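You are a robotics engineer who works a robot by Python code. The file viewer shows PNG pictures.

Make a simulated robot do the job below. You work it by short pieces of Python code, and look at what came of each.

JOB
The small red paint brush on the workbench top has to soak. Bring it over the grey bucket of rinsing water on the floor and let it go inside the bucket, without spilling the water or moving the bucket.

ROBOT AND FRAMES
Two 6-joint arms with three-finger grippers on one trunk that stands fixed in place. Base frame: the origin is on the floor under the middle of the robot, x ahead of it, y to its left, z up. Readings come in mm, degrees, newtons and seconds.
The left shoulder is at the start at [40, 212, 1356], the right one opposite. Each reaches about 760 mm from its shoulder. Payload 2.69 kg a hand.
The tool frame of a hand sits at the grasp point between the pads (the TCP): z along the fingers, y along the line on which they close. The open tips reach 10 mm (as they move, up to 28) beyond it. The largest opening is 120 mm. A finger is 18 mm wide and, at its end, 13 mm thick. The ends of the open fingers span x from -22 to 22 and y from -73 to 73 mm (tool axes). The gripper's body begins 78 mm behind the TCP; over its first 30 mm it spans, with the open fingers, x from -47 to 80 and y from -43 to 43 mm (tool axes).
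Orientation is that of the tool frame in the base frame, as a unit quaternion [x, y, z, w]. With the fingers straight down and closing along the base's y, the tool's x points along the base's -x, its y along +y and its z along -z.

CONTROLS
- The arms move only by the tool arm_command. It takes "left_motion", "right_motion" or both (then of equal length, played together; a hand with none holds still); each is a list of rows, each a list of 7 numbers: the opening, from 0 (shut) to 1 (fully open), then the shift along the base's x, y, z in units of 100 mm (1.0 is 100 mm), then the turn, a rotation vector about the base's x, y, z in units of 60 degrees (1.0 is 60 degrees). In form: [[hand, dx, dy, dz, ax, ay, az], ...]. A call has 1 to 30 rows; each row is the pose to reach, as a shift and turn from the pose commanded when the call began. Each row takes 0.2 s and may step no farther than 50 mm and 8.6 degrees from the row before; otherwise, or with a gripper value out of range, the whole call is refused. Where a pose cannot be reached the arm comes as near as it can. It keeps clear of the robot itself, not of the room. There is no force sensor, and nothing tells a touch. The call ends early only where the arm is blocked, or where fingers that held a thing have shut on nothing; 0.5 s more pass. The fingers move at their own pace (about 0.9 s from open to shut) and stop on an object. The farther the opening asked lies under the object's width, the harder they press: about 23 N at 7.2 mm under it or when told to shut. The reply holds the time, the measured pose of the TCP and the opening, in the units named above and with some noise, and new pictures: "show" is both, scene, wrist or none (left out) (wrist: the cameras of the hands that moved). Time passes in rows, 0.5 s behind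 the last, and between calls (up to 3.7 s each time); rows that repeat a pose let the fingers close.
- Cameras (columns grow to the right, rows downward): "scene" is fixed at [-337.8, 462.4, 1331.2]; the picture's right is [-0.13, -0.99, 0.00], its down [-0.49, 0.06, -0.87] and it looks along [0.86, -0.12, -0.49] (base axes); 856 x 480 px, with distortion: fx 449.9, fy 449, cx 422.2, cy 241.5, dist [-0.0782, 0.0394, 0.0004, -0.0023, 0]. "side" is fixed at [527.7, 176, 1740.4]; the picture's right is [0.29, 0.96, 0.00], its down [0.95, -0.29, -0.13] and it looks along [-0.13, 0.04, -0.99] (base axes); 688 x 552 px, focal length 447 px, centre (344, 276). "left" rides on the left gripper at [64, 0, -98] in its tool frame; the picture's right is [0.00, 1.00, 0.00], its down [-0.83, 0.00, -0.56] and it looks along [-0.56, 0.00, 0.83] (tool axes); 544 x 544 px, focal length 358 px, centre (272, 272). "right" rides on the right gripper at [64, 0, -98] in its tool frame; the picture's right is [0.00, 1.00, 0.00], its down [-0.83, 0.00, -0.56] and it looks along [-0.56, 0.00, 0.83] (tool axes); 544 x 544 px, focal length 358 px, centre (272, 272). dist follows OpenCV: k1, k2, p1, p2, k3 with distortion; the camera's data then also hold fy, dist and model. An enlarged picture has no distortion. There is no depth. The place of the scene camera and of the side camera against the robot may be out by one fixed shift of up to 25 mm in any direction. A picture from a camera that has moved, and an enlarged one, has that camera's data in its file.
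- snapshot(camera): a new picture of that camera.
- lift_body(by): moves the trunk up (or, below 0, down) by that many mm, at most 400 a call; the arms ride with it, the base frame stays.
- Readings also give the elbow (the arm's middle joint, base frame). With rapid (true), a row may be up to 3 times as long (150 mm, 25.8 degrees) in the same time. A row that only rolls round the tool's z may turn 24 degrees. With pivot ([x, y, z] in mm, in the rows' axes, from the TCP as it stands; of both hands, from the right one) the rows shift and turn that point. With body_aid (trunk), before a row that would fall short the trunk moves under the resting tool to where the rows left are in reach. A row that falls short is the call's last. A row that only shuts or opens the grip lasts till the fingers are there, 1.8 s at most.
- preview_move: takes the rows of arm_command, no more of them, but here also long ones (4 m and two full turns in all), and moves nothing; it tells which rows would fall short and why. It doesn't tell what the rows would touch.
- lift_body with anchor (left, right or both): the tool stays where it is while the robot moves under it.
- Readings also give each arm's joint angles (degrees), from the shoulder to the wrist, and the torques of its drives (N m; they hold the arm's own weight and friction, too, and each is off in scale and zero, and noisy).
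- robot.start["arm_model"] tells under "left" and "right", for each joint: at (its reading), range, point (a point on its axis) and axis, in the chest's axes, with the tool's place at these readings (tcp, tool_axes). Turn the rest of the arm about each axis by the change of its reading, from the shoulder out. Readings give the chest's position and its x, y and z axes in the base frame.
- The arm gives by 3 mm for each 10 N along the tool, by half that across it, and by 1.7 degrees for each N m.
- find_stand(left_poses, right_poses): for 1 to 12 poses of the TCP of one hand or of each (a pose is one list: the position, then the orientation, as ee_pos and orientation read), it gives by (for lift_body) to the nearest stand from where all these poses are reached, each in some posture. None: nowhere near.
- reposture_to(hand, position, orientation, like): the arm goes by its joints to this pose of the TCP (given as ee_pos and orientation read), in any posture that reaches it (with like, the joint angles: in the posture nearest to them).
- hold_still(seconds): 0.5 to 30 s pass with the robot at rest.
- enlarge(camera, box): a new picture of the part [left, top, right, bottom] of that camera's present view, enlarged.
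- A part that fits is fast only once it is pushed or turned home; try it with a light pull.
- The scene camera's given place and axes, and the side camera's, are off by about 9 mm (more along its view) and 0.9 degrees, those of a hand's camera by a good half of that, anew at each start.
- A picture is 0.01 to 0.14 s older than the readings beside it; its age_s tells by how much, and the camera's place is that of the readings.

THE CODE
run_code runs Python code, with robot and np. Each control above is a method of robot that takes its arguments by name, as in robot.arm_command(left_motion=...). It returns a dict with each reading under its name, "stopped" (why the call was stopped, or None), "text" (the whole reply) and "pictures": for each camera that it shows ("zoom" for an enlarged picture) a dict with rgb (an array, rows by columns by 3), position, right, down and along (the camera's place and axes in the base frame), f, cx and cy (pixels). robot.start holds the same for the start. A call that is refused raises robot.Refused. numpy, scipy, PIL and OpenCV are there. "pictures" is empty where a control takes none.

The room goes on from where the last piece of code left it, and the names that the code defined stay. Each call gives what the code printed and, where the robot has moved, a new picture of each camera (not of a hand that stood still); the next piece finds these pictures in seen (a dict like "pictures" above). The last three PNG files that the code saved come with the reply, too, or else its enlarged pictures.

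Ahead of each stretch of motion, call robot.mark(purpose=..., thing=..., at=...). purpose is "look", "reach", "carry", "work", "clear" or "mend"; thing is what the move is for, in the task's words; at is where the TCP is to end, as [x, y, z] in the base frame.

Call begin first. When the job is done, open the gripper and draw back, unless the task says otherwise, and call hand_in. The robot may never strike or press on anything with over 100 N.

Request:
begin()

```text
The code runs in /workdir/runs/start0.
time_s: 0.0
left_ee_pos: [313.5, 443.5, 1177.0]
left_orientation: [0.0, 1.0, 0.001, 0.0]
left_opening: 120.0
left_joint angles: [-8.5, 109.5, 0.0, 108.2, 106.0, -75.9, 17.7]
left_joint torques: [9.68, 14.93, 0.91, 0.2, 0.05, -0.06, 0.1]
left_elbow: [81.0, 486.6, 1447.1]
right_ee_pos: [552.7, -211.8, 1137.5]
right_orientation: [0.0, 1.0, -0.001, -0.001]
right_opening: 120.0
right_joint angles: [69.7, 0.0, 0.0, 45.4, 0.0, -115.2, 0.0]
right_joint torques: [16.87, 0.14, -0.65, 6.48, 0.14, 0.13, 0.08]
right_elbow: [325.7, -213.2, 1281.7]
trunk travel left (down, up): [-483.0, 15.0]
chest position: [1.3, -0.1, 1356.4]
chest axes: [[1.0, 0.0, -0.0002], [0.0, 1.0, -0.0002], [0.0002, 0.0002, 1.0]]
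at 0 s; pictures: scene, right, left, side
```

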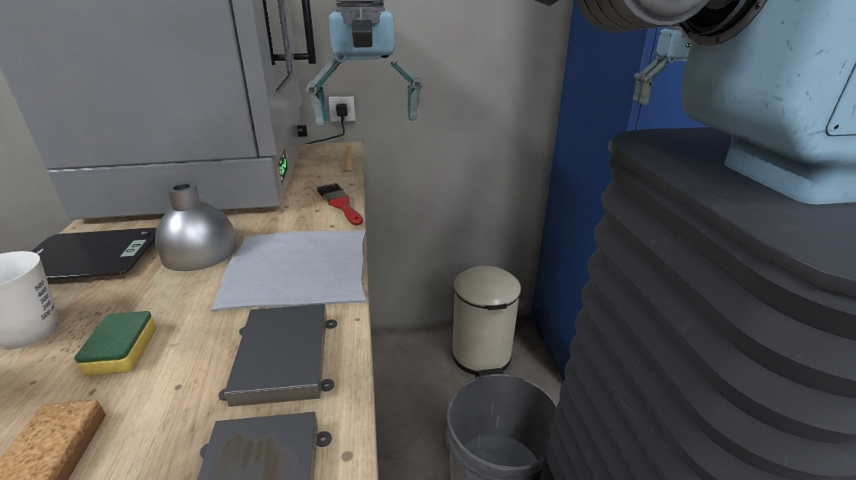

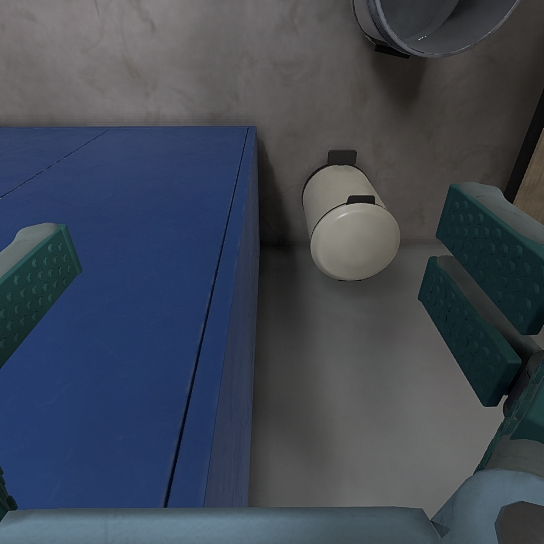

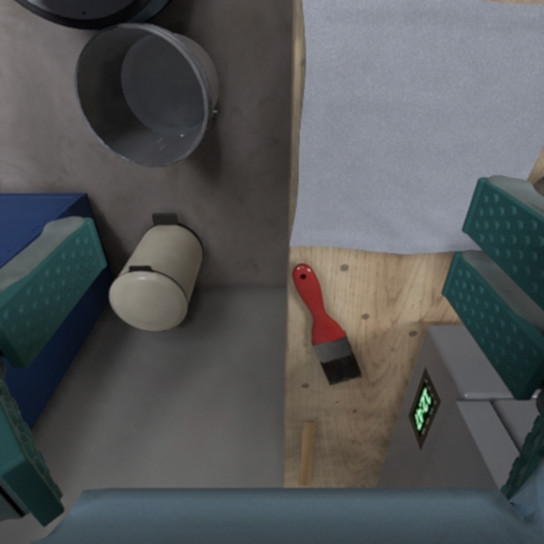

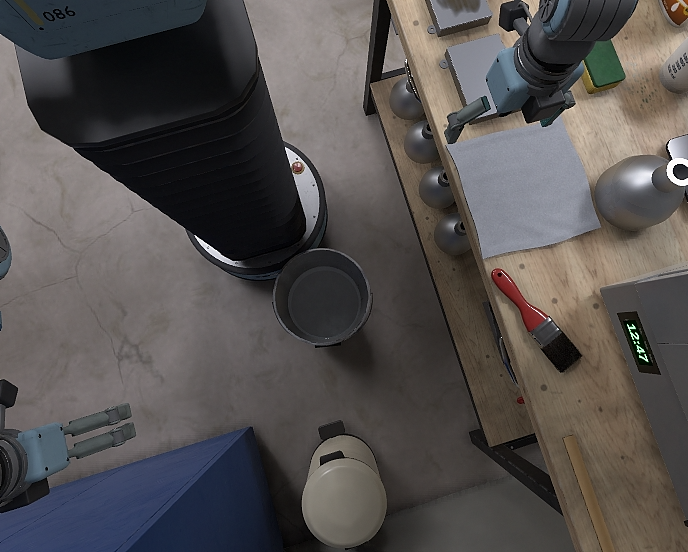

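```python
import json
st=robot.start
print(st.keys())
for k,p in st['pictures'].items():
    print(k,{a:(b if a!='rgb' else b.shape) for a,b in p.items()})
print(st['arm_model'])
from PIL import Image
Z={}
for nm,cam,box in [('sb','side',[470,250,600,390]),('cb','scene',[300,165,390,240]),('lb','left',[260,250,400,390])]:
    r=robot.enlarge(camera=cam,box=box)
    Z[nm]=r['pictures']['zoom']
    print(nm,{a:(b if a!='rgb' else b.shape) for a,b in Z[nm].items()})
```

```text
dict_keys(['stopped', 'text', 'time_s', 'left_ee_pos', 'left_orientation', 'left_opening', 'left_joint angles', 'left_joint torques', 'left_elbow', 'right_ee_pos', 'right_orientation', 'right_opening', 'right_joint angles', 'right_joint torques', 'right_elbow', 'trunk travel left (down, up)', 'chest position', 'chest axes', 'pictures', 'arm_model'])
scene {'position': array([-337.8,  462.4, 1331.2]), 'right': array([-0.132 , -0.9912,  0.    ]), 'down': array([-0.4859,  0.0647, -0.8716]), 'along': array([ 0.864 , -0.1151, -0.4902]), 'f': 449.9, 'cx': 422.2, 'cy': 241.5, 'fy': 449.0, 'dist': array([-0.0782,  0.0394,  0.0004, -0.0023,  0.    ]), 'model': 'radial', 'age_s': 0.095, 'rgb': (480, 856, 3)}
right {'position': array([ 489.9, -210.9, 1235. ]), 'right': array([-0.0046,  1.    , -0.    ]), 'down': array([0.832 , 0.0038, 0.5546]), 'along': array([ 0.5546,  0.0025, -0.8321]), 'f': 358.3, 'cx': 272.0, 'cy': 272.0, 'age_s': 0.105, 'rgb': (544, 544, 3)}
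left {'position': array([ 248.4,  442.6, 1277.1]), 'right': array([ 3.9e-03,  1.0e+00, -3.0e-04]), 'down': array([ 0.8306, -0.0031,  0.5568]), 'along': array([ 0.5567, -0.0025, -0.8306]), 'f': 358.3, 'cx': 272.0, 'cy': 272.0, 'age_s': 0.101, 'rgb': (544, 544, 3)}
side {'position': array([ 527.7,  176. , 1740.4]), 'right': array([0.2877, 0.9577, 0.    ]), 'down': array([ 0.9491, -0.2851, -0.1336]), 'along': array([-0.128 ,  0.0384, -0.991 ]), 'f': 447.3, 'cx': 344.0, 'cy': 276.0, 'age_s': 0.08, 'rgb': (552, 688, 3)}
{'left': {'at': [-8.53, 109.47, 0.0, 108.2, 105.99, -75.88, 17.66], 'range': [[-66.0, 170.0], [-23.0, 147.0], [0.0, 0.0], [2.0, 144.0], [-164.0, 164.0], [-115.0, 115.0], [-172.0, 172.0]], 'point': [[39.7, 147.1, 0.1], [39.7, 211.8, 0.1], [44.1, 294.7, 29.1], [81.6, 488.2, 92.7], [162.1, 490.5, 81.5], [312.2, 442.7, 41.9], [312.2, 442.6, -13.1]], 'axis': [[0.0, -1.0, -0.0002], [0.989, 0.0, -0.1482], [0.0, 0.0, 0.0], [-0.1397, 0.3335, -0.9324], [-0.9241, 0.2944, 0.2438], [-0.3035, -0.9528, 0.0002], [-0.0002, 0.0002, 1.0]], 'slides': [False, False, False, False, False, False, False], 'tcp': [312.3, 442.6, -178.5], 'tool_axes': [[-1.0, 0.0002, -0.0002], [0.0002, 1.0, -0.0002], [0.0002, -0.0002, -1.0]]}, 'right': {'at': [69.75, 0.0, 0.0, 45.38, 0.0, -115.17, 0.0], 'range': [[-66.0, 170.0], [-23.0, 147.0], [0.0, 0.0], [2.0, 144.0], [-164.0, 164.0], [-115.0, 115.0], [-172.0, 172.0]], 'point': [[39.7, -147.6, 0.1], [39.7, -212.3, 0.1], [122.3, -212.3, -30.4], [324.4, -212.3, -75.4], [405.3, -212.3, -68.0], [552.4, -212.3, 1.0], [552.4, -212.3, -54.0]], 'axis': [[0.0, -1.0, -0.0002], [-0.346, 0.0002, -0.9382], [0.0, 0.0, 0.0], [0.0, -1.0, -0.0002], [0.9053, -0.0001, 0.4247], [0.0, -1.0, -0.0001], [-0.0006, 0.0001, -1.0]], 'slides': [False, False, False, False, False, False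, False], 'tcp': [552.3, -212.3, -219.4], 'tool_axes': [[-1.0, 0.0, 0.0006], [0.0, 1.0, 0.0001], [-0.0006, 0.0001, -1.0]]}}
sb {'position': array([ 527.7,  176. , 1740.4]), 'right': array([0.2877, 0.9577, 0.    ]), 'down': array([ 0.9491, -0.2851, -0.1336]), 'along': array([-0.128 ,  0.0384, -0.991 ]), 'f': 1763.7, 'cx': -409.1, 'cy': 102.5, 'age_s': 0.08, 'rgb': (552, 688, 3)}
cb {'position': array([-337.8,  462.4, 1331.2]), 'right': array([-0.132 , -0.9912,  0.    ]), 'down': array([-0.4859,  0.0647, -0.8716]), 'along': array([ 0.864 , -0.1151, -0.4902]), 'f': 2850.1, 'cx': 919.2, 'cy': 488.7, 'age_s': 0.095, 'rgb': (479, 856, 3)}
lb {'position': array([ 248.4,  442.6, 1277.1]), 'right': array([ 3.9e-03,  1.0e+00, -3.0e-04]), 'down': array([ 0.8306, -0.0031,  0.5568]), 'along': array([ 0.5567, -0.0025, -0.8306]), 'f': 1392.2, 'cx': 46.6, 'cy': 85.5, 'age_s': 0.101, 'rgb': (544, 544, 3)}
at 0 s; pictures: 002_zoom.png, 003_zoom.png, 004_zoom.png
```

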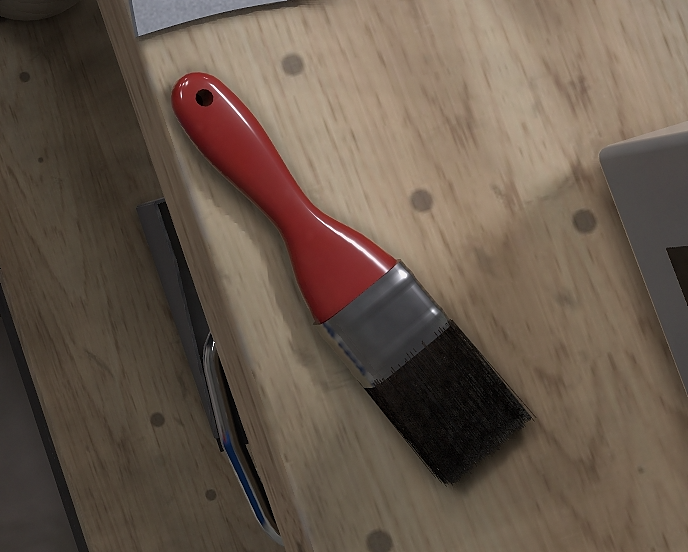

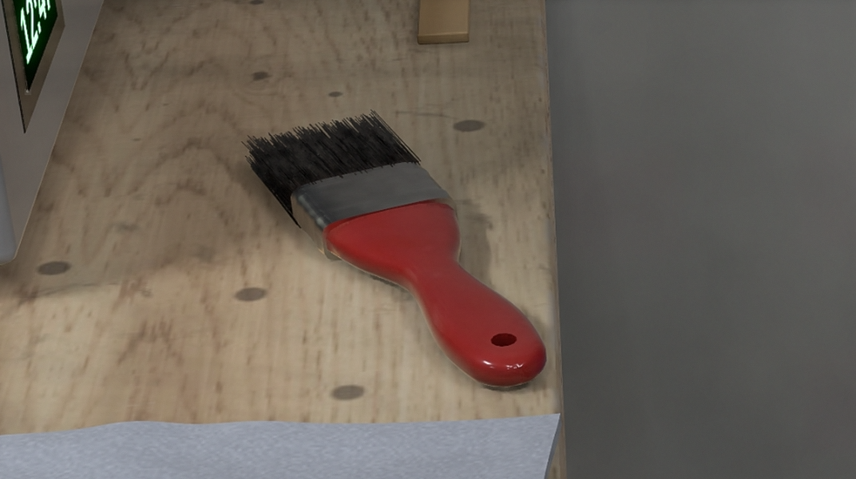

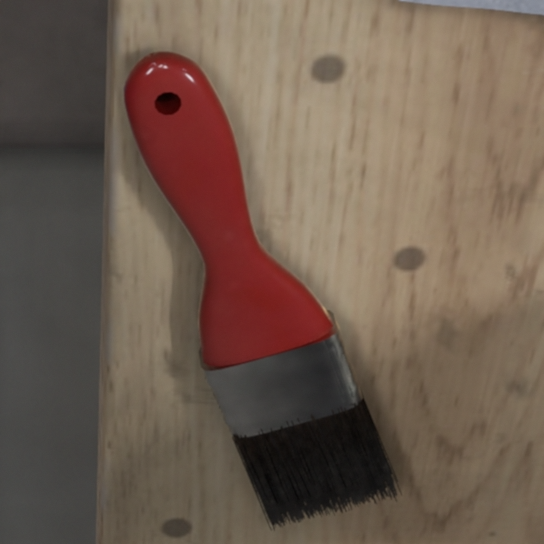

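```python
import cv2
def ray(p,u,v):
    if 'dist' in p:
        K=np.array([[p['f'],0,p['cx']],[0,p['fy'],p['cy']],[0,0,1]])
        x,y=cv2.undistortPoints(np.array([[[u,v]]],float),K,np.array(p['dist']))[0,0]
    else:
        x,y=(u-p['cx'])/p['f'],(v-p['cy'])/p['f']
    d=x*np.array(p['right'])+y*np.array(p['down'])+np.array(p['along'])
    return np.array(p['position'],float),d/np.linalg.norm(d)
def tri(obs):
    A=np.zeros((3,3));b=np.zeros(3);rs=[ray(*o) for o in obs]
    for o,d in rs:
        M=np.eye(3)-np.outer(d,d);A+=M;b+=M@o
    X=np.linalg.solve(A,b)
    return X.round(1),[round(float(np.linalg.norm(np.cross(X-o,d))),1) for o,d in rs]
def onz(p,u,v,z):
    o,d=ray(p,u,v);return o+d*(z-o[2])/d[2]
def proj(p,X):
    q=np.array(X)-p['position'];x=q@p['right'];y=q@p['down'];z=q@p['along']
    return np.array([p['cx']+p['f']*x/z,p['cy']+p.get('fy',p['f'])*y/z])
pts={'hole':[(204,97),(503,340),(167,103)],
'knot1':[(292,64),(347,392),(327,69)],
'knot2':[(421,200),(250,294),(409,258)],
'knot3':[(379,541),(468,126),(176,527)],
'ferrTopL':[(325,322),(444,201),(212,369)],
'ferrTopR':[(397,262),(325,225),(334,334)],
'ferrBotL':[(376,384),(416,163),(238,436)],
'ferrBotR':[(447,321),(297,192),(357,404)],
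'tipL':[(452,488),(374,111),(271,528)],
'tipR':[(535,418),(247,138),(399,496)]}
for k,v in pts.items():
    obs=[(Z[n],*uv) for n,uv in zip(['sb','cb','lb'],v)]
    print(k,tri(obs),tri(obs[:2]),tri([obs[0],obs[2]]),tri(obs[1:]))
for nm,cam,box in [('sk','side',[255,230,395,360]),('ck','scene',[430,360,590,480]),('lk','left',[60,10,230,180])]:
    r=robot.enlarge(camera=cam,box=box)
    Z[nm]=r['pictures']['zoom']
```

```text
hole (array([500. , 483.6, 918.6]), [2.3, 3.8, 5.7]) (array([502.2, 485.6, 919.6]), [1.1, 1.1]) (array([500.7, 482.9, 913.8]), [3.6, 3.6]) (array([491.7, 482.5, 924.7]), [3.9, 3.9])
knot1 (array([496.8, 535.1, 904.4]), [2.0, 3.7, 5.1]) (array([498.8, 536.6, 905.8]), [1.3, 1.3]) (array([497.7, 535.5, 898.1]), [2.9, 2.9]) (array([489.1, 533.5, 910.2]), [3.6, 3.6])
knot2 (array([576.5, 572. , 904.1]), [1.4, 3.3, 4.3]) (array([577.9, 573. , 905.8]), [1.2, 1.2]) (array([577.8, 572.8, 898.6]), [2.2, 2.2]) (array([568.3, 570.1, 909.6]), [3.1, 3.1])
knot3 (array([719.5, 497.3, 905.4]), [1.4, 3.4, 4.6]) (array([720.4, 499. , 906.8]), [1.1, 1.1]) (array([720.3, 496.5, 902.5]), [2.9, 2.9]) (array([707.8, 496.1, 911.6]), [3.5, 3.5])
ferrTopL (array([616.3, 503.8, 918. ]), [1.1, 4.0, 4.3]) (array([617.5, 505.2, 919.4]), [1.9, 1.9]) (array([617.2, 503.1, 914.1]), [2.1, 2.1]) (array([606.6, 503. , 924.2]), [3.5, 3.5])
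ferrTopR (array([599.7, 545.5, 918. ]), [1.2, 3.9, 4.2]) (array([601. , 546.5, 919.7]), [1.9, 1.9]) (array([601. , 545.7, 912.8]), [1.7, 1.7]) (array([590. , 544.1, 924.4]), [3.3, 3.3])
ferrBotL (array([649.5, 515.2, 919.7]), [1.2, 3.2, 4.0]) (array([650.5, 516.4, 921.3]), [1.1, 1.1]) (array([650.5, 514.9, 916.1]), [2.3, 2.3]) (array([639.5, 513.9, 925.6]), [3.0, 3.0])
ferrBotR (array([632.6, 557.5, 918.4]), [0.6, 2.8, 3.1]) (array([633.2, 558.6, 919.5]), [1.2, 1.2]) (array([633.1, 557.1, 916.1]), [1.6, 1.6]) (array([627.7, 556.6, 921.3]), [2.7, 2.7])
tipL (array([703.6, 532.3, 919.2]), [1.2, 3.4, 4.4]) (array([704.5, 533.5, 921.2]), [1.1, 1.1]) (array([705. , 532.3, 915. ]), [2.4, 2.4]) (array([690.7, 530.5, 926.1]), [3.2, 3.2])
tipR (array([685.2, 579.9, 918.5]), [1.3, 2.6, 3.7]) (array([686. , 580.6, 920.4]), [0.5, 0.5]) (array([686.7, 580.7, 914.3]), [2.1, 2.1]) (array([675.1, 577.6, 923.9]), [2.5, 2.5])
at 0 s; pictures: 005_zoom.png, 006_zoom.png, 007_zoom.png
```

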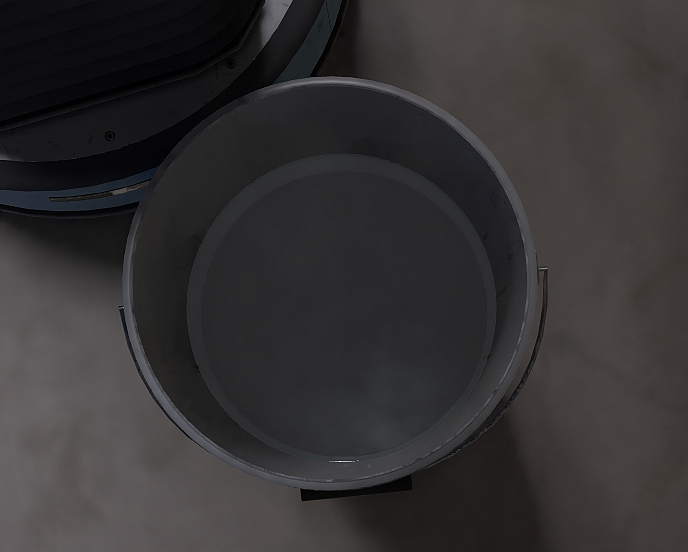

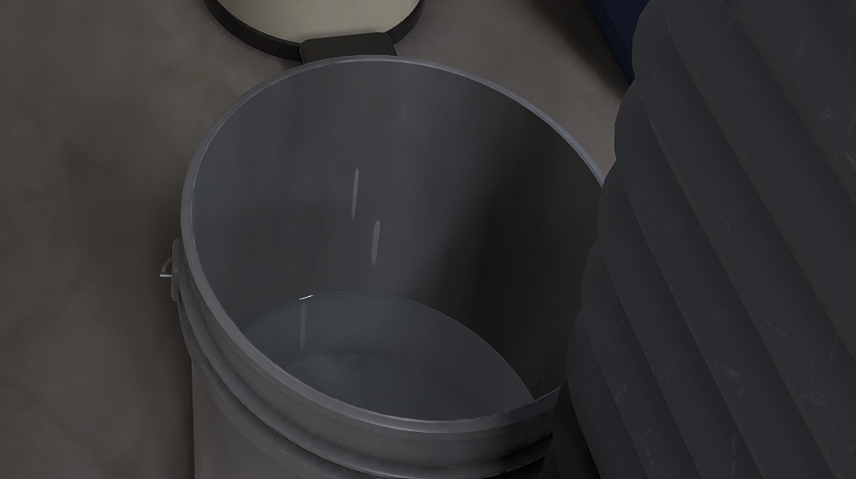

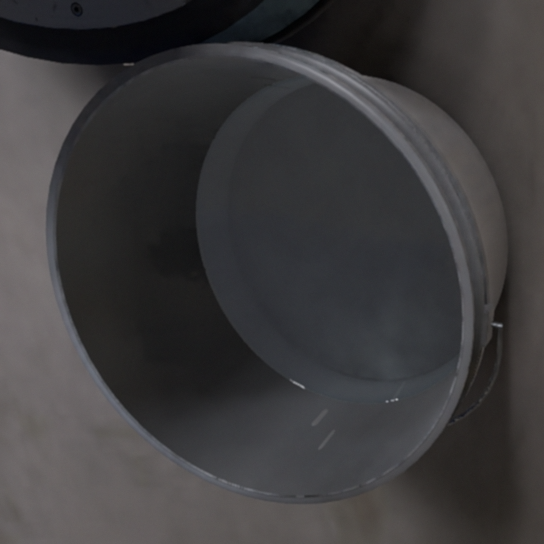

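```python
from scipy.optimize import least_squares
rim={'sk':[(330,77),(123,280),(537,275),(335,490),(178,143),(480,141),(190,438),(475,432)],
'ck':[(370,56),(181,215),(230,107),(520,100),(600,180),(430,432),(300,393),(220,322),(540,410)],
'lk':[(215,43),(46,220),(300,503),(473,310),(100,92),(130,428),(420,460),(400,140)]}
def fitc(D,x0):
    def res(x):
        o=[]
        for k,v in D.items():
            for uv in v:
                P=onz(Z[k],*uv,x[2]);o.append(np.hypot(P[0]-x[0],P[1]-x[1])-x[3])
        return o
    s=least_squares(res,x0);return s.x.round(1),np.round(s.fun,1)
print(fitc(rim,[400,150,350,150]))
wat={'sk':[(340,154),(187,305),(496,305),(343,461)],'ck':[(305,296),(360,290),(243,330),(450,317),(520,380)],'lk':[(196,205),(297,384),(392,401),(230,115),(225,315)]}
print(fitc(wat,[400,150,100,130]))
print(tri([(Z['sk'],546,269),(Z['ck'],161,275),(Z['lk'],501,325)]))
# check cameras against the left gripper
for nm,cam,box in [('sg','side',[430,40,600,160]),('cg','scene',[290,30,440,140])]:
    r=robot.enlarge(camera=cam,box=box)
    Z[nm]=r['pictures']['zoom']
    for X in ([313.5,443.5-66.5,1167],[313.5+13,443.5+66.5,1167],[313.5-13,443.5+66.5,1167]):
        print(nm,proj(Z[nm],X))
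```

```text
(array([388.6, 148.5, 388.4, 147.6]), array([-4.2,  1.5, -1.1,  4.7, -1.1, -4.1,  5.1,  3.6,  2.7,  4.1,  3.6,
       -2.7, -7.3, -3. , -0.4,  1.5, -6.2,  8. ,  3.4, -8.2, -0.8,  5.9,
       -2.3, -4.6,  2. ]))
(array([386.8, 148.4, 154.1, 128. ]), array([-5.8,  4. , -1.4,  6.8,  3.9,  2.7,  4.9, -0.7, -3.7,  1.3, -7.3,
       -6.9,  5.9, -3.7]))
(array([419.3, 305.1, 321.8]), [5.6, 5.1, 7.9])
sg [ 44.65477729 436.25876063]
sg [433.5750367  363.07925425]
sg [407.11830027 293.27420357]
cg [667.77617499 390.44918592]
cg [279.3803256  393.85714004]
cg [275.65551004 413.5007547 ]
at 0 s; pictures: 008_zoom.png, 009_zoom.png
```

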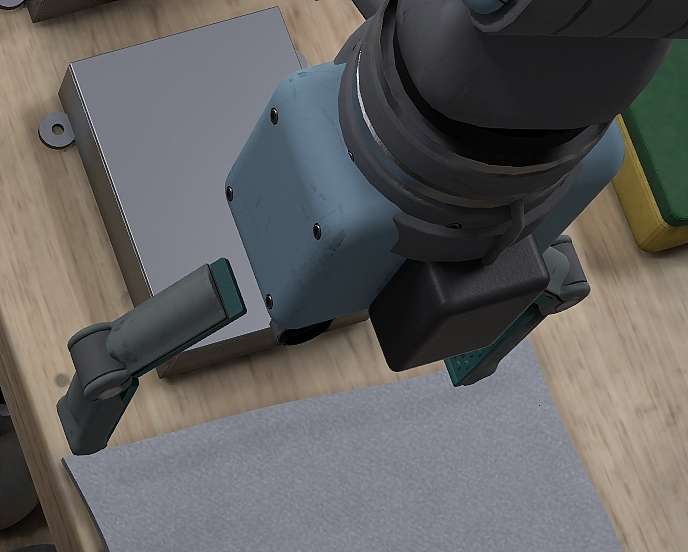

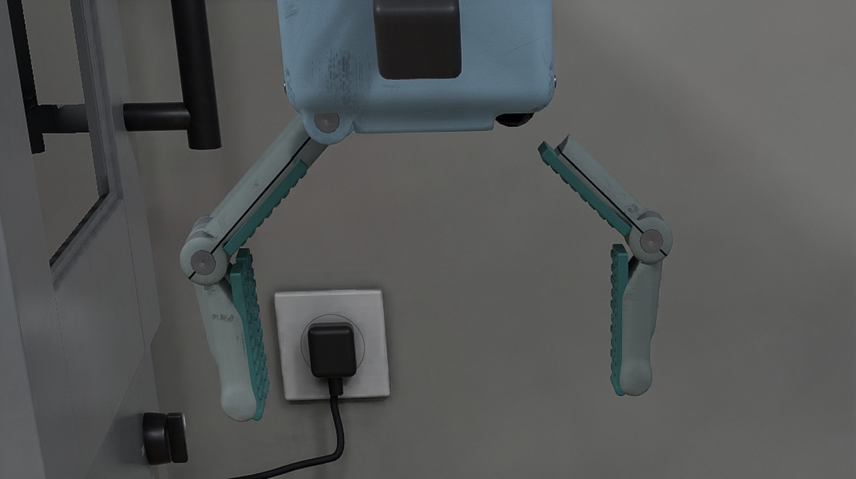

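```python
for nm,cam,box in [('lf1','left',[0,200,130,330]),('lf2','left',[420,165,544,315])]:
    r=robot.enlarge(camera=cam,box=box)
    Z[nm]=r['pictures']['zoom']
    print(nm,{a:(b if a!='rgb' else b.shape) for a,b in Z[nm].items()})
    for x,y in ([(9,-60),(-9,-60)] if nm=='lf1' else [(22,60),(4,60),(-4,60),(-22,60)]):
        print(nm,x,y,proj(Z[nm],[313.5-x,443.5+y,1167]))
print(r['text'])
```

```text
lf1 {'position': array([ 248.4,  442.6, 1277.1]), 'right': array([ 3.9e-03,  1.0e+00, -3.0e-04]), 'down': array([ 0.8306, -0.0031,  0.5568]), 'along': array([ 0.5567, -0.0025, -0.8306]), 'f': 1499.3, 'cx': 1138.2, 'cy': 301.3, 'age_s': 0.101, 'rgb': (544, 544, 3)}
lf1 9 -60 [419.86781076 124.01464923]
lf1 -9 -60 [474.84308327 306.11892658]
lf2 {'position': array([ 248.4,  442.6, 1277.1]), 'right': array([ 3.9e-03,  1.0e+00, -3.0e-04]), 'down': array([ 0.8306, -0.0031,  0.5568]), 'along': array([ 0.5567, -0.0025, -0.8306]), 'f': 1299.4, 'cx': -442.5, 'cy': 388.1, 'age_s': 0.101, 'rgb': (544, 544, 3)}
lf2 22 60 [246.14945712  98.51626442]
lf2 4 60 [191.80903139 276.703656  ]
lf2 -4 60 [170.35161111 347.06456501]
lf2 -22 60 [127.07152721 488.98405044]
3.63 times; it has an f, cx and cy of its own
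at 0 s; pictures: 010_zoom.png, 011_zoom.png
```

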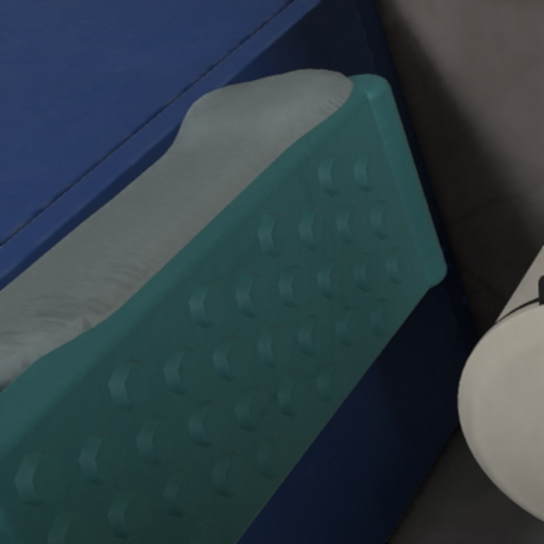

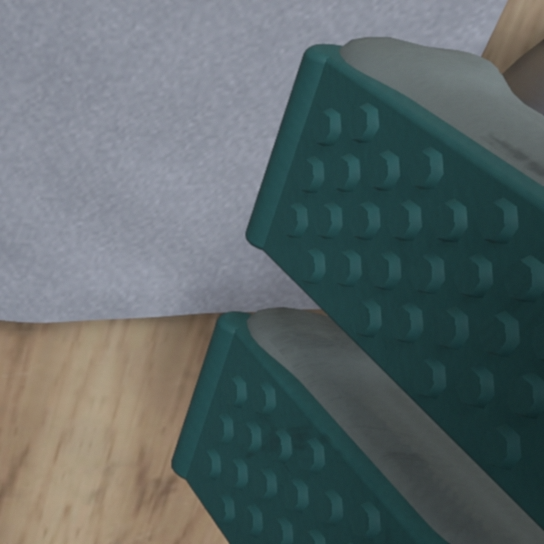

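```python
from scipy.spatial.transform import Rotation as R
CAMP=np.array([64,0,-98.]);
a=np.arctan2(0.5557,0.8314)
CAMR=np.array([[0,1,0],[-np.cos(a),0,-np.sin(a)],[-np.sin(a),0,np.cos(a)]]).T  # cam axes in tool
def Rc(p): return np.array([p['right'],p['down'],p['along']]).T
def corr(p,e,shift=np.zeros(3)):
    M=Rc(p);q=dict(p);q['position']=p['position']+M@e[:3]+shift
    M2=M@R.from_rotvec(np.radians(e[3:6])).as_matrix()
    q['right'],q['down'],q['along']=M2.T;return q
def toolpose(p):
    Rt=Rc(p)@CAMR.T;return p['position']-Rt@CAMP,Rt
print(toolpose(Z['lf1']))
camof=lambda n:{'s':0,'c':1,'l':2}[n[0]]
OBS={k:list(zip(['sb','cb','lb'],v)) for k,v in pts.items()}
OBS['bail']=[('sk',(546,269)),('ck',(161,275)),('lk',(501,325))]
FING=[('lf1',(9,-1),(385,73)),('lf1',(-9,-1),(449,281)),('lf2',(22,1),(310,43)),('lf2',(4,1),(243,244)),('lf2',(-4,1),(221,312)),('lf2',(-22,1),(169,474)),
('cg',(9,-1),(616,396)),('cg',(22,1),(262,420)),('sg',(-22,1),(455,388))]
T0=np.array([313.2,442.9,1177.8]);R0=np.diag([-1.,1,-1])
def getp(x,n):
    c=camof(n);return corr(Z[n],x[6*c:6*c+6],x[18:21] if c<2 else np.zeros(3))
def BA():
    names=list(OBS)
    X0=np.concatenate([np.zeros(23),[388,148,388,147],np.concatenate([tri([(Z[n],*uv) for n,uv in OBS[k]])[0] for k in names])])
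    def res(x):
        o=[]
        for c,s in enumerate([1,1,.55]):
            o+=list(x[6*c:6*c+3]/(np.array([5,5,8])*s))+list(x[6*c+3:6*c+6]/(0.55*s))
        o+=list(x[18:21]/12)+[x[21]/0.7,x[22]/0.6]
        P={n:getp(x,n) for n in Z}
        for i,k in enumerate(names):
            X=x[27+3*i:30+3*i]
            for n,uv in OBS[k]:
                p=P[n];d=np.linalg.norm(X-p['position'])
                s=0.4 if k.startswith('knot') or k=='hole' else 1.2
                o+=list((proj(p,X)-uv)*d/p['f']/s)
        for n,(fx,sy),uv in FING:
            p=P[n];T,Rt=toolpose(Z[n]) if n[0]=='l' else (T0,R0)
            X=T+Rt@np.array([fx,sy*(60.7+x[21]),10+x[22]]);d=np.linalg.norm(X-p['position'])
            o+=list((proj(p,X)-uv)*d/p['f']/(0.4 if n[0]=='l' else 1.2))
        for k,v in rim.items():
            for uv in v:
                Q=onz(P[k],*uv,x[25]);o.append((np.hypot(Q[0]-x[23],Q[1]-x[24])-x[26])/2.5)
        return np.array(o)
    s=least_squares(res,X0)
    sd=np.sqrt(np.diag(np.linalg.inv(s.jac.T@s.jac)))
    print('cost',s.cost,len(s.fun)-len(X0));print(s.x[:18].reshape(3,6).round(2),s.x[18:23].round(2),'rim',s.x[23:27].round(1),sd[23:27].round(1))
    W={k:s.x[27+3*i:30+3*i] for i,k in enumerate(names)}
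    for i,k in enumerate(names): print(k,W[k].round(1),sd[27+3*i:30+3*i].round(1))
    return s.x,W
xb,W=BA()
```

```text
(array([ 312.51894991,  442.31127101, 1179.19086435]), array([[-9.99904806e-01,  3.90000000e-03,  1.27594185e-03],
       [ 3.96653358e-03,  1.00000000e+00, -3.55824938e-04],
       [-1.35908067e-03, -3.00000000e-04, -9.99960376e-01]]))
cost 15.372975788637865 72
[[-1.65  0.9   4.03  0.17  0.36  0.02]
 [ 0.4  -1.21 -3.24 -0.13 -0.03  0.13]
 [-1.51  2.53  5.9  -0.21 -0.31  0.1 ]] [ -2.2  -12.09  -0.05  -1.02  -0.02] rim [389.2 141.4 384.2 147.6] [3.5 4.2 9.  1.5]
hole [499.4 475.1 920. ] [2.1 1.2 2.8]
knot1 [496.1 526.3 906.2] [2.1 1.4 2.9]
knot2 [575.  562.7 906.3] [2.8 1.7 3.2]
knot3 [716.8 488.3 907.3] [4.2 1.7 3.6]
ferrTopL [614.4 494.8 919.9] [3.3 1.6 3.4]
ferrTopR [597.9 536.2 920.1] [3.1 1.7 3.3]
ferrBotL [647.3 506.1 921.7] [3.6 1.7 3.4]
ferrBotR [630.3 548.1 920.7] [3.4 1.8 3.4]
tipL [701.  523.  921.2] [4.1 1.8 3.6]
tipR [682.7 570.3 920.7] [4.  2.  3.6]
bail [420.2 298.2 318.4] [ 3.7  3.4 10.1]
at 0 s; pictures: none, as the robot has not moved
```

```python
def outline(p,z):
    im=p['rgb'].astype(int)
    m=((im[...,0]>1.7*im[...,1])&(im[...,0]>1.7*im[...,2])&(im[...,0]>45)).astype(np.uint8)
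    m=cv2.morphologyEx(m,cv2.MORPH_CLOSE,np.ones((5,5),np.uint8))
    c=max(cv2.findContours(m,cv2.RETR_EXTERNAL,cv2.CHAIN_APPROX_NONE)[0],key=cv2.contourArea)[:,0]
    return np.array([onz(p,u+.5,v+.5,z) for u,v in c])
def profile(n,x,W,z):
    O=outline(getp(x,n),z)
    h=W['hole'][:2];f=(W['ferrTopL']+W['ferrTopR']+W['ferrBotL']+W['ferrBotR'])[:2]/4
    u=(f-h)/np.linalg.norm(f-h);v=np.array([-u[1],u[0]])
    s=(O[:,:2]-h)@u;t=(O[:,:2]-h)@v
    print(n,'az',np.degrees(np.arctan2(u[1],u[0])).round(1),'s',s.min().round(1),s.max().round(1))
    print([(s0,round(np.ptp(t[abs(s-s0)<.7]),1),round((t[abs(s-s0)<.7].max()+t[abs(s-s0)<.7].min())/2,1)) for s0 in range(-10,111,5)].__repr__().replace('np.float64',''))
for n in ['sb','lb']: profile(n,xb,W,913.5)
AM=st['arm_model']['left']
def fk(q,cz=1356.4,AM=AM):
    T=np.eye(4);Ps=[]
    for i in range(7):
        p=np.array(AM['point'][i]);ax=np.array(AM['axis'][i]);Ps.append(T[:3,:3]@p+T[:3,3])
        if np.linalg.norm(ax)==0: continue
        Ri=R.from_rotvec(ax/np.linalg.norm(ax)*np.radians(q[i]-AM['at'][i])).as_matrix()
        Ti=np.eye(4);Ti[:3,:3]=Ri;Ti[:3,3]=p-Ri@p;T=T@Ti
    c=np.array([1.3,-0.1,cz])
    return T[:3,:3]@AM['tcp']+T[:3,3]+c,T[:3,:3]@np.array(AM['tool_axes']).T,np.array(Ps)+c
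idx=[0,1,3,4,5,6];lo=np.array(AM['range'])[idx,0];hi=np.array(AM['range'])[idx,1]
def ik(P,Rt,cz,q0):
    def full(x):
        q=np.zeros(7);q[idx]=x;return q
    def res(x):
        p,r,_=fk(full(x),cz);return np.r_[p-P,200*R.from_matrix(r@Rt.T).as_rotvec()]
    s=least_squares(res,np.clip(np.array(q0)[idx],lo+.01,hi-.01),bounds=(lo,hi))
    return full(s.x),np.linalg.norm(s.fun)
def ori(az,tilt):  # fingers down, leaning toward azimuth az by tilt
    return (R.from_euler('z',az,degrees=True)*R.from_euler('y',-tilt,degrees=True)).as_matrix()@R0
q0=np.array(st['left_joint angles'])
print(fk(q0)[0],ori(20,10)[:,2])
u=np.array([np.cos(np.radians(20.5)),np.sin(np.radians(20.5)),0])
for s0 in [10,20,30,65]:
  for tilt in [0,4,8,12,16,20]:
    Rt=ori(20.5,tilt);G=W['hole']+u*s0;G[2]=913;P=G-Rt[:,2]*25
    out=[]
    for cz in [1156,1200,1260]:
        q,e=ik(P,Rt,cz,[60,60,0,60,80,-80,10]);out.append((cz,q.round(0).tolist(),round(float(e),1)))
    print(s0,tilt,out)
```

```text
sb az 20.6 s -12.7 116.1
[(-10, (16.6), (0.1)), (-5, (24.3), (-0.0)), (0, (27.3), (0.0)), (5, (29.0), (-0.0)), (10, (29.8), (0.2)), (15, (30.1), (0.2)), (20, (30.4), (0.2)), (25, (30.1), (0.2)), (30, (29.2), (0.3)), (35, (28.0), (0.2)), (40, (25.9), (0.4)), (45, (24.7), (0.4)), (50, (23.1), (0.4)), (55, (21.3), (0.4)), (60, (20.6), (0.3)), (65, (20.2), (0.3)), (70, (20.2), (0.2)), (75, (22.2), (0.0)), (80, (26.0), (0.1)), (85, (30.2), (0.2)), (90, (34.5), (-0.0)), (95, (38.5), (0.1)), (100, (41.6), (0.2)), (105, (44.0), (0.2)), (110, (46.7), (0.1))]
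lb az 20.6 s -14.6 122.8
[(-10, (17.6), (0.2)), (-5, (23.9), (-0.0)), (0, (26.5), (-0.2)), (5, (28.0), (-0.3)), (10, (28.9), (-0.2)), (15, (29.5), (-0.2)), (20, (29.6), (-0.2)), (25, (29.4), (-0.3)), (30, (28.5), (-0.3)), (35, (27.2), (-0.3)), (40, (26.0), (-0.4)), (45, (24.2), (-0.3)), (50, (22.5), (-0.3)), (55, (21.1), (-0.2)), (60, (19.8), (-0.4)), (65, (19.1), (-0.3)), (70, (19.2), (-0.3)), (75, (21.0), (-0.1)), (80, (24.6), (0.2)), (85, (29.4), (0.0)), (90, (34.2), (0.0)), (95, (37.9), (-0.0)), (100, (40.8), (-0.2)), (105, (43.3), (-0.2)), (110, (45.3), (-0.3))]
[ 313.62670706  442.55912809 1178.16222764] [ 0.16317591  0.05939117 -0.98480775]
10 0 [(1156, [84.0, 30.0, 0.0, 12.0, 3.0, -96.0, -9.0], 2.4), (1200, [79.0, 30.0, 0.0, 12.0, 6.0, -91.0, -9.0], 3.4), (1260, [71.0, 29.0, 0.0, 12.0, 9.0, -84.0, -8.0], 8.8)]
10 4 [(1156, [70.0, 32.0, 0.0, 38.0, 11.0, -107.0, -6.0], 0.0), (1200, [66.0, 31.0, 0.0, 36.0, 13.0, -101.0, -5.0], 0.0), (1260, [64.0, 30.0, 0.0, 25.0, 13.0, -88.0, -6.0], 0.0)]
10 8 [(1156, [63.0, 33.0, 0.0, 51.0, 16.0, -109.0, -2.0], 0.0), (1200, [58.0, 33.0, 0.0, 50.0, 18.0, -103.0, -2.0], 0.0), (1260, [54.0, 32.0, 0.0, 43.0, 19.0, -93.0, -2.0], 0.0)]
10 12 [(1156, [58.0, 35.0, 0.0, 61.0, 21.0, -109.0, 1.0], 0.0), (1200, [52.0, 35.0, 0.0, 59.0, 22.0, -103.0, 2.0], 0.0), (1260, [47.0, 33.0, 0.0, 54.0, 22.0, -93.0, 1.0], 0.0)]
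10 16 [(1156, [53.0, 37.0, 0.0, 69.0, 25.0, -108.0, 5.0], 0.0), (1200, [47.0, 36.0, 0.0, 67.0, 25.0, -102.0, 5.0], 0.0), (1260, [42.0, 35.0, 0.0, 62.0, 25.0, -92.0, 4.0], 0.0)]
10 20 [(1156, [48.0, 39.0, 0.0, 75.0, 28.0, -106.0, 8.0], 0.0), (1200, [42.0, 38.0, 0.0, 74.0, 28.0, -99.0, 8.0], 0.0), (1260, [37.0, 36.0, 0.0, 69.0, 27.0, -90.0, 7.0], 0.0)]
20 0 [(1156, [84.0, 30.0, 0.0, 12.0, 3.0, -95.0, -9.0], 9.0), (1200, [79.0, 30.0, 0.0, 12.0, 6.0, -90.0, -8.0], 10.1), (1260, [71.0, 29.0, 0.0, 12.0, 9.0, -83.0, -8.0], 15.5)]
20 4 [(1156, [77.0, 30.0, 0.0, 25.0, 7.0, -100.0, -8.0], 0.0), (1200, [74.0, 30.0, 0.0, 22.0, 9.0, -93.0, -8.0], 0.0), (1260, [71.0, 29.0, 0.0, 12.0, 10.0, -81.0, -8.0], 4.3)]
20 8 [(1156, [67.0, 32.0, 0.0, 44.0, 14.0, -106.0, -4.0], 0.0), (1200, [62.0, 32.0, 0.0, 42.0, 16.0, -100.0, -4.0], 0.0), (1260, [59.0, 31.0, 0.0, 34.0, 16.0, -89.0, -5.0], 0.0)]
20 12 [(1156, [61.0, 34.0, 0.0, 55.0, 18.0, -107.0, -1.0], 0.0), (1200, [56.0, 34.0, 0.0, 54.0, 20.0, -101.0, -0.0], 0.0), (1260, [51.0, 32.0, 0.0, 48.0, 20.0, -91.0, -1.0], 0.0)]
20 16 [(1156, [55.0, 36.0, 0.0, 64.0, 22.0, -106.0, 3.0], 0.0), (1200, [50.0, 35.0, 0.0, 63.0, 23.0, -100.0, 3.0], 0.0), (1260, [45.0, 34.0, 0.0, 57.0, 23.0, -90.0, 2.0], 0.0)]
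20 20 [(1156, [50.0, 37.0, 0.0, 71.0, 26.0, -105.0, 6.0], 0.0), (1200, [45.0, 37.0, 0.0, 70.0, 26.0, -98.0, 6.0], 0.0), (1260, [40.0, 35.0, 0.0, 65.0, 26.0, -88.0, 5.0], 0.0)]
30 0 [(1156, [84.0, 30.0, 0.0, 12.0, 3.0, -93.0, -9.0], 15.6), (1200, [79.0, 29.0, 0.0, 12.0, 5.0, -89.0, -8.0], 16.7), (1260, [72.0, 29.0, 0.0, 12.0, 9.0, -81.0, -8.0], 22.1)]
30 4 [(1156, [84.0, 30.0, 0.0, 12.0, 4.0, -92.0, -9.0], 4.3), (1200, [79.0, 30.0, 0.0, 12.0, 6.0, -87.0, -8.0], 5.4), (1260, [71.0, 29.0, 0.0, 12.0, 10.0, -79.0, -8.0], 10.9)]
30 8 [(1156, [72.0, 31.0, 0.0, 35.0, 11.0, -101.0, -6.0], 0.0), (1200, [67.0, 31.0, 0.0, 33.0, 13.0, -95.0, -6.0], 0.0), (1260, [69.0, 30.0, 0.0, 15.0, 11.0, -79.0, -8.0], 0.0)]
30 12 [(1156, [64.0, 33.0, 0.0, 49.0, 16.0, -104.0, -3.0], 0.0), (1200, [59.0, 33.0, 0.0, 47.0, 18.0, -98.0, -2.0], 0.0), (1260, [55.0, 31.0, 0.0, 40.0, 18.0, -87.0, -3.0], 0.0)]
30 16 [(1156, [58.0, 35.0, 0.0, 59.0, 20.0, -104.0, 1.0], 0.0), (1200, [53.0, 34.0, 0.0, 57.0, 21.0, -98.0, 1.0], 0.0), (1260, [48.0, 33.0, 0.0, 51.0, 22.0, -88.0, 0.0], 0.0)]
30 20 [(1156, [53.0, 36.0, 0.0, 67.0, 24.0, -103.0, 4.0], 0.0), (1200, [48.0, 36.0, 0.0, 65.0, 24.0, -96.0, 4.0], 0.0), (1260, [43.0, 34.0, 0.0, 60.0, 24.0, -86.0, 3.0], 0.0)]
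65 0 [(1156, [84.0, 29.0, 0.0, 12.0, 3.0, -88.0, -8.0], 39.0), (1200, [79.0, 29.0, 0.0, 12.0, 5.0, -84.0, -8.0], 40.1), (1260, [72.0, 28.0, 0.0, 12.0, 8.0, -77.0, -7.0], 45.6)]
65 4 [(1156, [84.0, 29.0, 0.0, 12.0, 4.0, -87.0, -8.0], 27.6), (1200, [78.0, 29.0, 0.0, 12.0, 6.0, -82.0, -8.0], 28.9), (1260, [71.0, 29.0, 0.0, 12.0, 9.0, -75.0, -8.0], 34.5)]
65 8 [(1156, [84.0, 30.0, 0.0, 12.0, 4.0, -85.0, -8.0], 16.3), (1200, [78.0, 29.0, 0.0, 12.0, 7.0, -80.0, -8.0], 17.7), (1260, [71.0, 29.0, 0.0, 12.0, 10.0, -73.0, -8.0], 23.5)]
65 12 [(1156, [83.0, 30.0, 0.0, 12.0, 5.0, -83.0, -9.0], 5.1), (1200, [78.0, 30.0, 0.0, 12.0, 8.0, -78.0, -9.0], 6.5), (1260, [71.0, 29.0, 0.0, 12.0, 11.0, -71.0, -8.0], 12.6)]
65 16 [(1156, [72.0, 31.0, 0.0, 33.0, 11.0, -91.0, -6.0], 0.0), (1200, [68.0, 31.0, 0.0, 30.0, 13.0, -85.0, -6.0], 0.0), (1260, [70.0, 29.0, 0.0, 12.0, 12.0, -68.0, -9.0], 1.9)]
65 20 [(1156, [64.0, 33.0, 0.0, 47.0, 16.0, -94.0, -3.0], 0.0), (1200, [59.0, 32.0, 0.0, 45.0, 18.0, -88.0, -3.0], 0.0), (1260, [56.0, 31.0, 0.0, 36.0, 18.0, -76.0, -4.0], 0.0)]
at 0 s; pictures: none, as the robot has not moved
```

```python
from scipy.spatial.transform import Slerp
def smooth(n):
    t=np.arange(1,n+1)/n;return t*t*(3-2*t)
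def line(Pa,Ra,Pb,Rb,n):
    s=smooth(n);sl=Slerp([0,1],R.from_matrix([Ra,Rb]))
    return [(Pa+(Pb-Pa)*k,sl(k).as_matrix()) for k in s]
def rows(path,Pa,Ra,g):
    g=np.broadcast_to(g,(len(path),))
    return [[float(gi),*((P-Pa)/100).tolist(),*(np.degrees(R.from_matrix(Rt@Ra.T).as_rotvec())/60).tolist()] for (P,Rt),gi in zip(path,g)]
def trace(path,cz,q):
    for P,Rt in path:
        q,e=ik(P,Rt,cz,q);J=fk(q,cz)[2];print(P.round(0),q.round(0),round(e,1),'elb',J[3].round(0),'wr',J[5].round(0))
    return q
Rg=ori(20.6,7);G=W['hole']+u*18;G[2]=913;Pg=G-Rg[:,2]*25;print(Pg)
Pc=np.array([313.5,442.8,1177.6])
Ppre=Pg+np.array([0,0,55+120])-u*6
path=line(Pc,R0,Ppre,Rg,12)
q1=trace(path,1356.4,q0)
print(robot.preview_move(left_motion=rows(path,Pc,R0,0.5))['text'])
print('drop')
C=np.array([389,141,0.])
for az in [90,105,120,135]:
  for th in [35,45,55]:
    Rd=ori(az,7-th);h=np.array([np.cos(np.radians(az)),np.sin(np.radians(az)),0])
    Gd=C-h*70;Gd[2]=150+187*np.sin(np.radians(th));Pd=Gd-Rd[:,2]*25
    q,e=ik(Pd,Rd,876,[20,0,0,40,-50,-60,90]);J=fk(q,876)[2]
    print(az,th,Pd.round(0),q.round(0),round(e,1),J[3].round(0),J[5].round(0))
```

```text
[513.41822742 480.32406052 937.81365379]
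[ 317.  443. 1176.] [-10. 111.   0. 107. 107. -74.  17.] 0.0 elb [  87.  485. 1455.] wr [ 317.  443. 1397.]
[ 328.  445. 1173.] [-15. 115.   0. 105. 110. -69.  16.] 0.0 elb [ 100.  477. 1469.] wr [ 326.  445. 1393.]
[ 344.  448. 1167.] [-21. 120.   0. 102. 115. -62.  15.] 0.0 elb [ 120.  465. 1484.] wr [ 340.  448. 1388.]
[ 364.  452. 1161.] [-28. 125.   0.  97. 121. -57.  12.] 0.0 elb [ 144.  451. 1493.] wr [ 357.  450. 1381.]
[ 387.  456. 1153.] [-35. 130.   0.  91. 129. -52.   9.] 0.0 elb [ 171.  436. 1497.] wr [ 377.  454. 1373.]
[ 411.  461. 1145.] [-41. 135.   0.  84. 137. -49.   6.] 0.0 elb [ 197.  421. 1493.] wr [ 398.  457. 1365.]
[ 435.  465. 1137.] [-48. 138.   0.  77. 145. -48.   2.] 0.0 elb [ 221.  407. 1484.] wr [ 418.  460. 1357.]
[ 457.  469. 1130.] [-54. 141.   0.  69. 153. -49.  -0.] 0.0 elb [ 242.  394. 1470.] wr [ 438.  463. 1349.]
[ 477.  473. 1123.] [-59. 144.   0.  61. 159. -50.  -2.] 0.0 elb [ 259.  384. 1454.] wr [ 456.  465. 1342.]
[ 493.  476. 1118.] [-64. 146.   0.  54. 164. -52.  -4.] 0.0 elb [ 272.  376. 1437.] wr [ 470.  467. 1337.]
[ 504.  478. 1114.] [-66. 147.   0.  53. 164. -51.  -2.] 5.1 elb [ 276.  372. 1433.] wr [ 475.  463. 1333.]
[ 508.  478. 1113.] [-66. 147.   0.  53. 164. -51.  -2.] 7.1 elb [ 277.  371. 1432.] wr [ 475.  462. 1332.]
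left hand would fall short: row 11, 12 (row 11: joint 1, 2, 4 at its end (1 is at the shoulder); short by 9.0 mm and 1.0 degrees; another posture of the arm reaches the last pose; with body_aid the robot looks for a place from which the rows are in reach)
drop
90 35 [389.  83. 279.] [ 30.  -3.   0.  23.  31. -57.  74.] 0.0 [213. 197. 638.] [389. 186. 474.]
90 45 [389.  86. 302.] [ 29.   1.   0.  27.  44. -64.  66.] 0.0 [207. 218. 633.] [389. 222. 476.]
90 55 [389.  90. 320.] [ 35.   4.   0.  12.  59. -66.  53.] 2.4 [231. 234. 652.] [386. 252. 470.]
105 35 [404.  85. 279.] [ 24.  -3.   0.  34.  30. -55.  89.] 0.0 [187. 196. 621.] [377. 185. 474.]
105 45 [403.  88. 302.] [ 20.   1.   0.  42.  45. -60.  82.] 0.0 [169. 216. 611.] [368. 219. 476.]
105 55 [402.  91. 320.] [ 20.   4.   0.  40.  60. -63.  73.] 0.0 [168. 234. 611.] [360. 250. 467.]
120 35 [418.  91. 279.] [ 21.  -4.   0.  41.  27. -50. 105.] 0.0 [170. 193. 612.] [366. 180. 474.]
120 45 [416.  94. 302.] [ 15.  -0.   0.  51.  42. -53.  98.] 0.0 [142. 211. 600.] [348. 211. 476.]
120 55 [415.  96. 320.] [ 12.   3.   0.  52.  59. -53.  87.] 0.0 [130. 229. 596.] [333. 238. 467.]
135 35 [430. 100. 279.] [ 18.  -5.   0.  45.  21. -45. 123.] 0.0 [157. 188. 606.] [357. 173. 474.]
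135 45 [428. 102. 302.] [ 11.  -2.   0.  57.  36. -45. 114.] 0.0 [122. 203. 593.] [332. 198. 476.]
135 55 [425. 105. 320.] [  6.   1.   0.  60.  54. -42. 101.] 0.0 [102. 218. 588.] [310. 220. 467.]
at 0 s; pictures: scene, side
```

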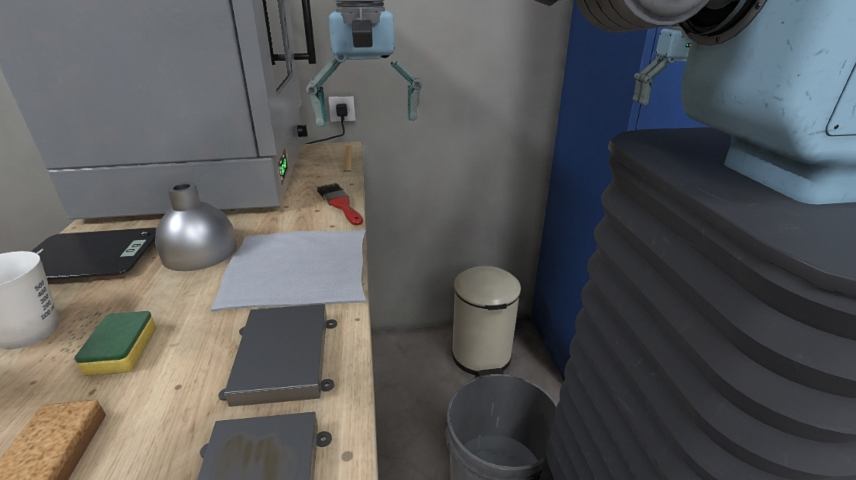

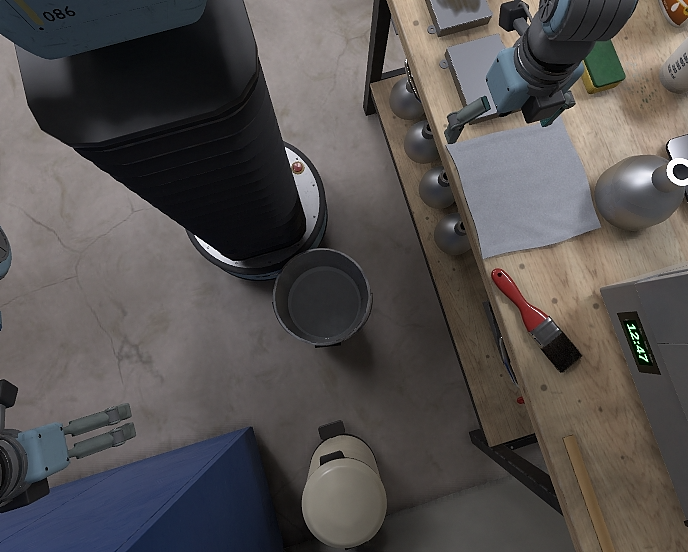

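```python
Ppre=Pg+np.array([0,0,70+120])-u*8
qp,e=ik(Ppre,Rg,1356.4,[60,40,0,40,15,-95,-5]);print(Ppre,qp.round(1),e)
for k in np.linspace(0,1,11):
    q=q0+(qp-q0)*k;p,r_,J=fk(q);print(round(k,1),p.round(0),r_[:,2].round(2),'elb',J[3].round(0),'wr',J[5].round(0))
Z['s0']=st['pictures']['side'];Z['l0']=st['pictures']['left']
S0=getp(xb,'s0');L0=getp(xb,'l0');C0=corr(st['pictures']['scene'],xb[6:12],xb[18:21])
print('oven corner',onz(L0,428,326,915),onz(C0,280,207,915),onz(S0,601,289,915))
print('flask top',tri([(S0,679,172),(C0,182,187)]))
print('bench edge',onz(L0,287,300,906),onz(L0,284,480,906),onz(C0,377,470,906))
print('cabinet',onz(S0,252,427,0),onz(st['pictures']['right'],256,127,0),onz(st['pictures']['right'],0,128,0))
r=robot.enlarge(camera='scene',box=[220,0,400,200])
r=robot.enlarge(camera='scene',box=[540,0,740,200])
```

```text
[ 505.9248499   477.52240147 1127.81365379] [  63.6   32.8    0.    48.    15.7 -107.6   -2.7] 1.469607447657884e-13
0.0 [ 314.  443. 1178.] [ 0.  0. -1.] elb [  83.  488. 1449.] wr [ 313.  443. 1399.]
0.1 [ 340.  486. 1188.] [ 0.14  0.05 -0.99] elb [  70.  499. 1416.] wr [ 309.  476. 1406.]
0.2 [ 358.  526. 1193.] [ 0.24  0.09 -0.97] elb [  66.  504. 1381.] wr [ 306.  506. 1406.]
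0.3 [ 372.  560. 1190.] [ 0.3   0.13 -0.94] elb [  72.  504. 1345.] wr [ 305.  531. 1398.]
0.4 [ 384.  585. 1180.] [ 0.33  0.16 -0.93] elb [  87.  499. 1313.] wr [ 310.  550. 1385.]
0.5 [ 397.  597. 1165.] [ 0.34  0.16 -0.93] elb [ 109.  489. 1285.] wr [ 323.  561. 1369.]
0.6 [ 414.  597. 1147.] [ 0.32  0.15 -0.94] elb [ 138.  474. 1265.] wr [ 344.  563. 1353.]
0.7 [ 435.  583. 1130.] [ 0.29  0.12 -0.95] elb [ 172.  454. 1253.] wr [ 372.  555. 1340.]
0.8 [ 459.  556. 1120.] [ 0.24  0.09 -0.97] elb [ 207.  430. 1250.] wr [ 406.  537. 1333.]
0.9 [ 483.  520. 1119.] [ 0.18  0.06 -0.98] elb [ 242.  402. 1256.] wr [ 443.  508. 1335.]
1.0 [ 506.  478. 1128.] [ 0.11  0.04 -0.99] elb [ 274.  370. 1272.] wr [ 481.  468. 1347.]
oven corner [584.70102448 646.2421216  915.        ] [588.86796321 643.20268402 915.        ] [578.93140617 648.6780896  915.        ]
flask top (array([ 427.7,  770.8, 1036.8]), [0.9, 0.9])
bench edge [546.40254135 456.78107517 906.        ] [1013.57773209  457.68512185  906.        ] [-59.19730397 459.78299364 906.        ]
cabinet [ 745.96203551 -252.57467757    0.        ] [ 744.84419263 -261.97331449    0.        ] [  751.78393197 -1098.4294749      0.        ]
at 0 s; pictures: 014_zoom.png, 015_zoom.png
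```

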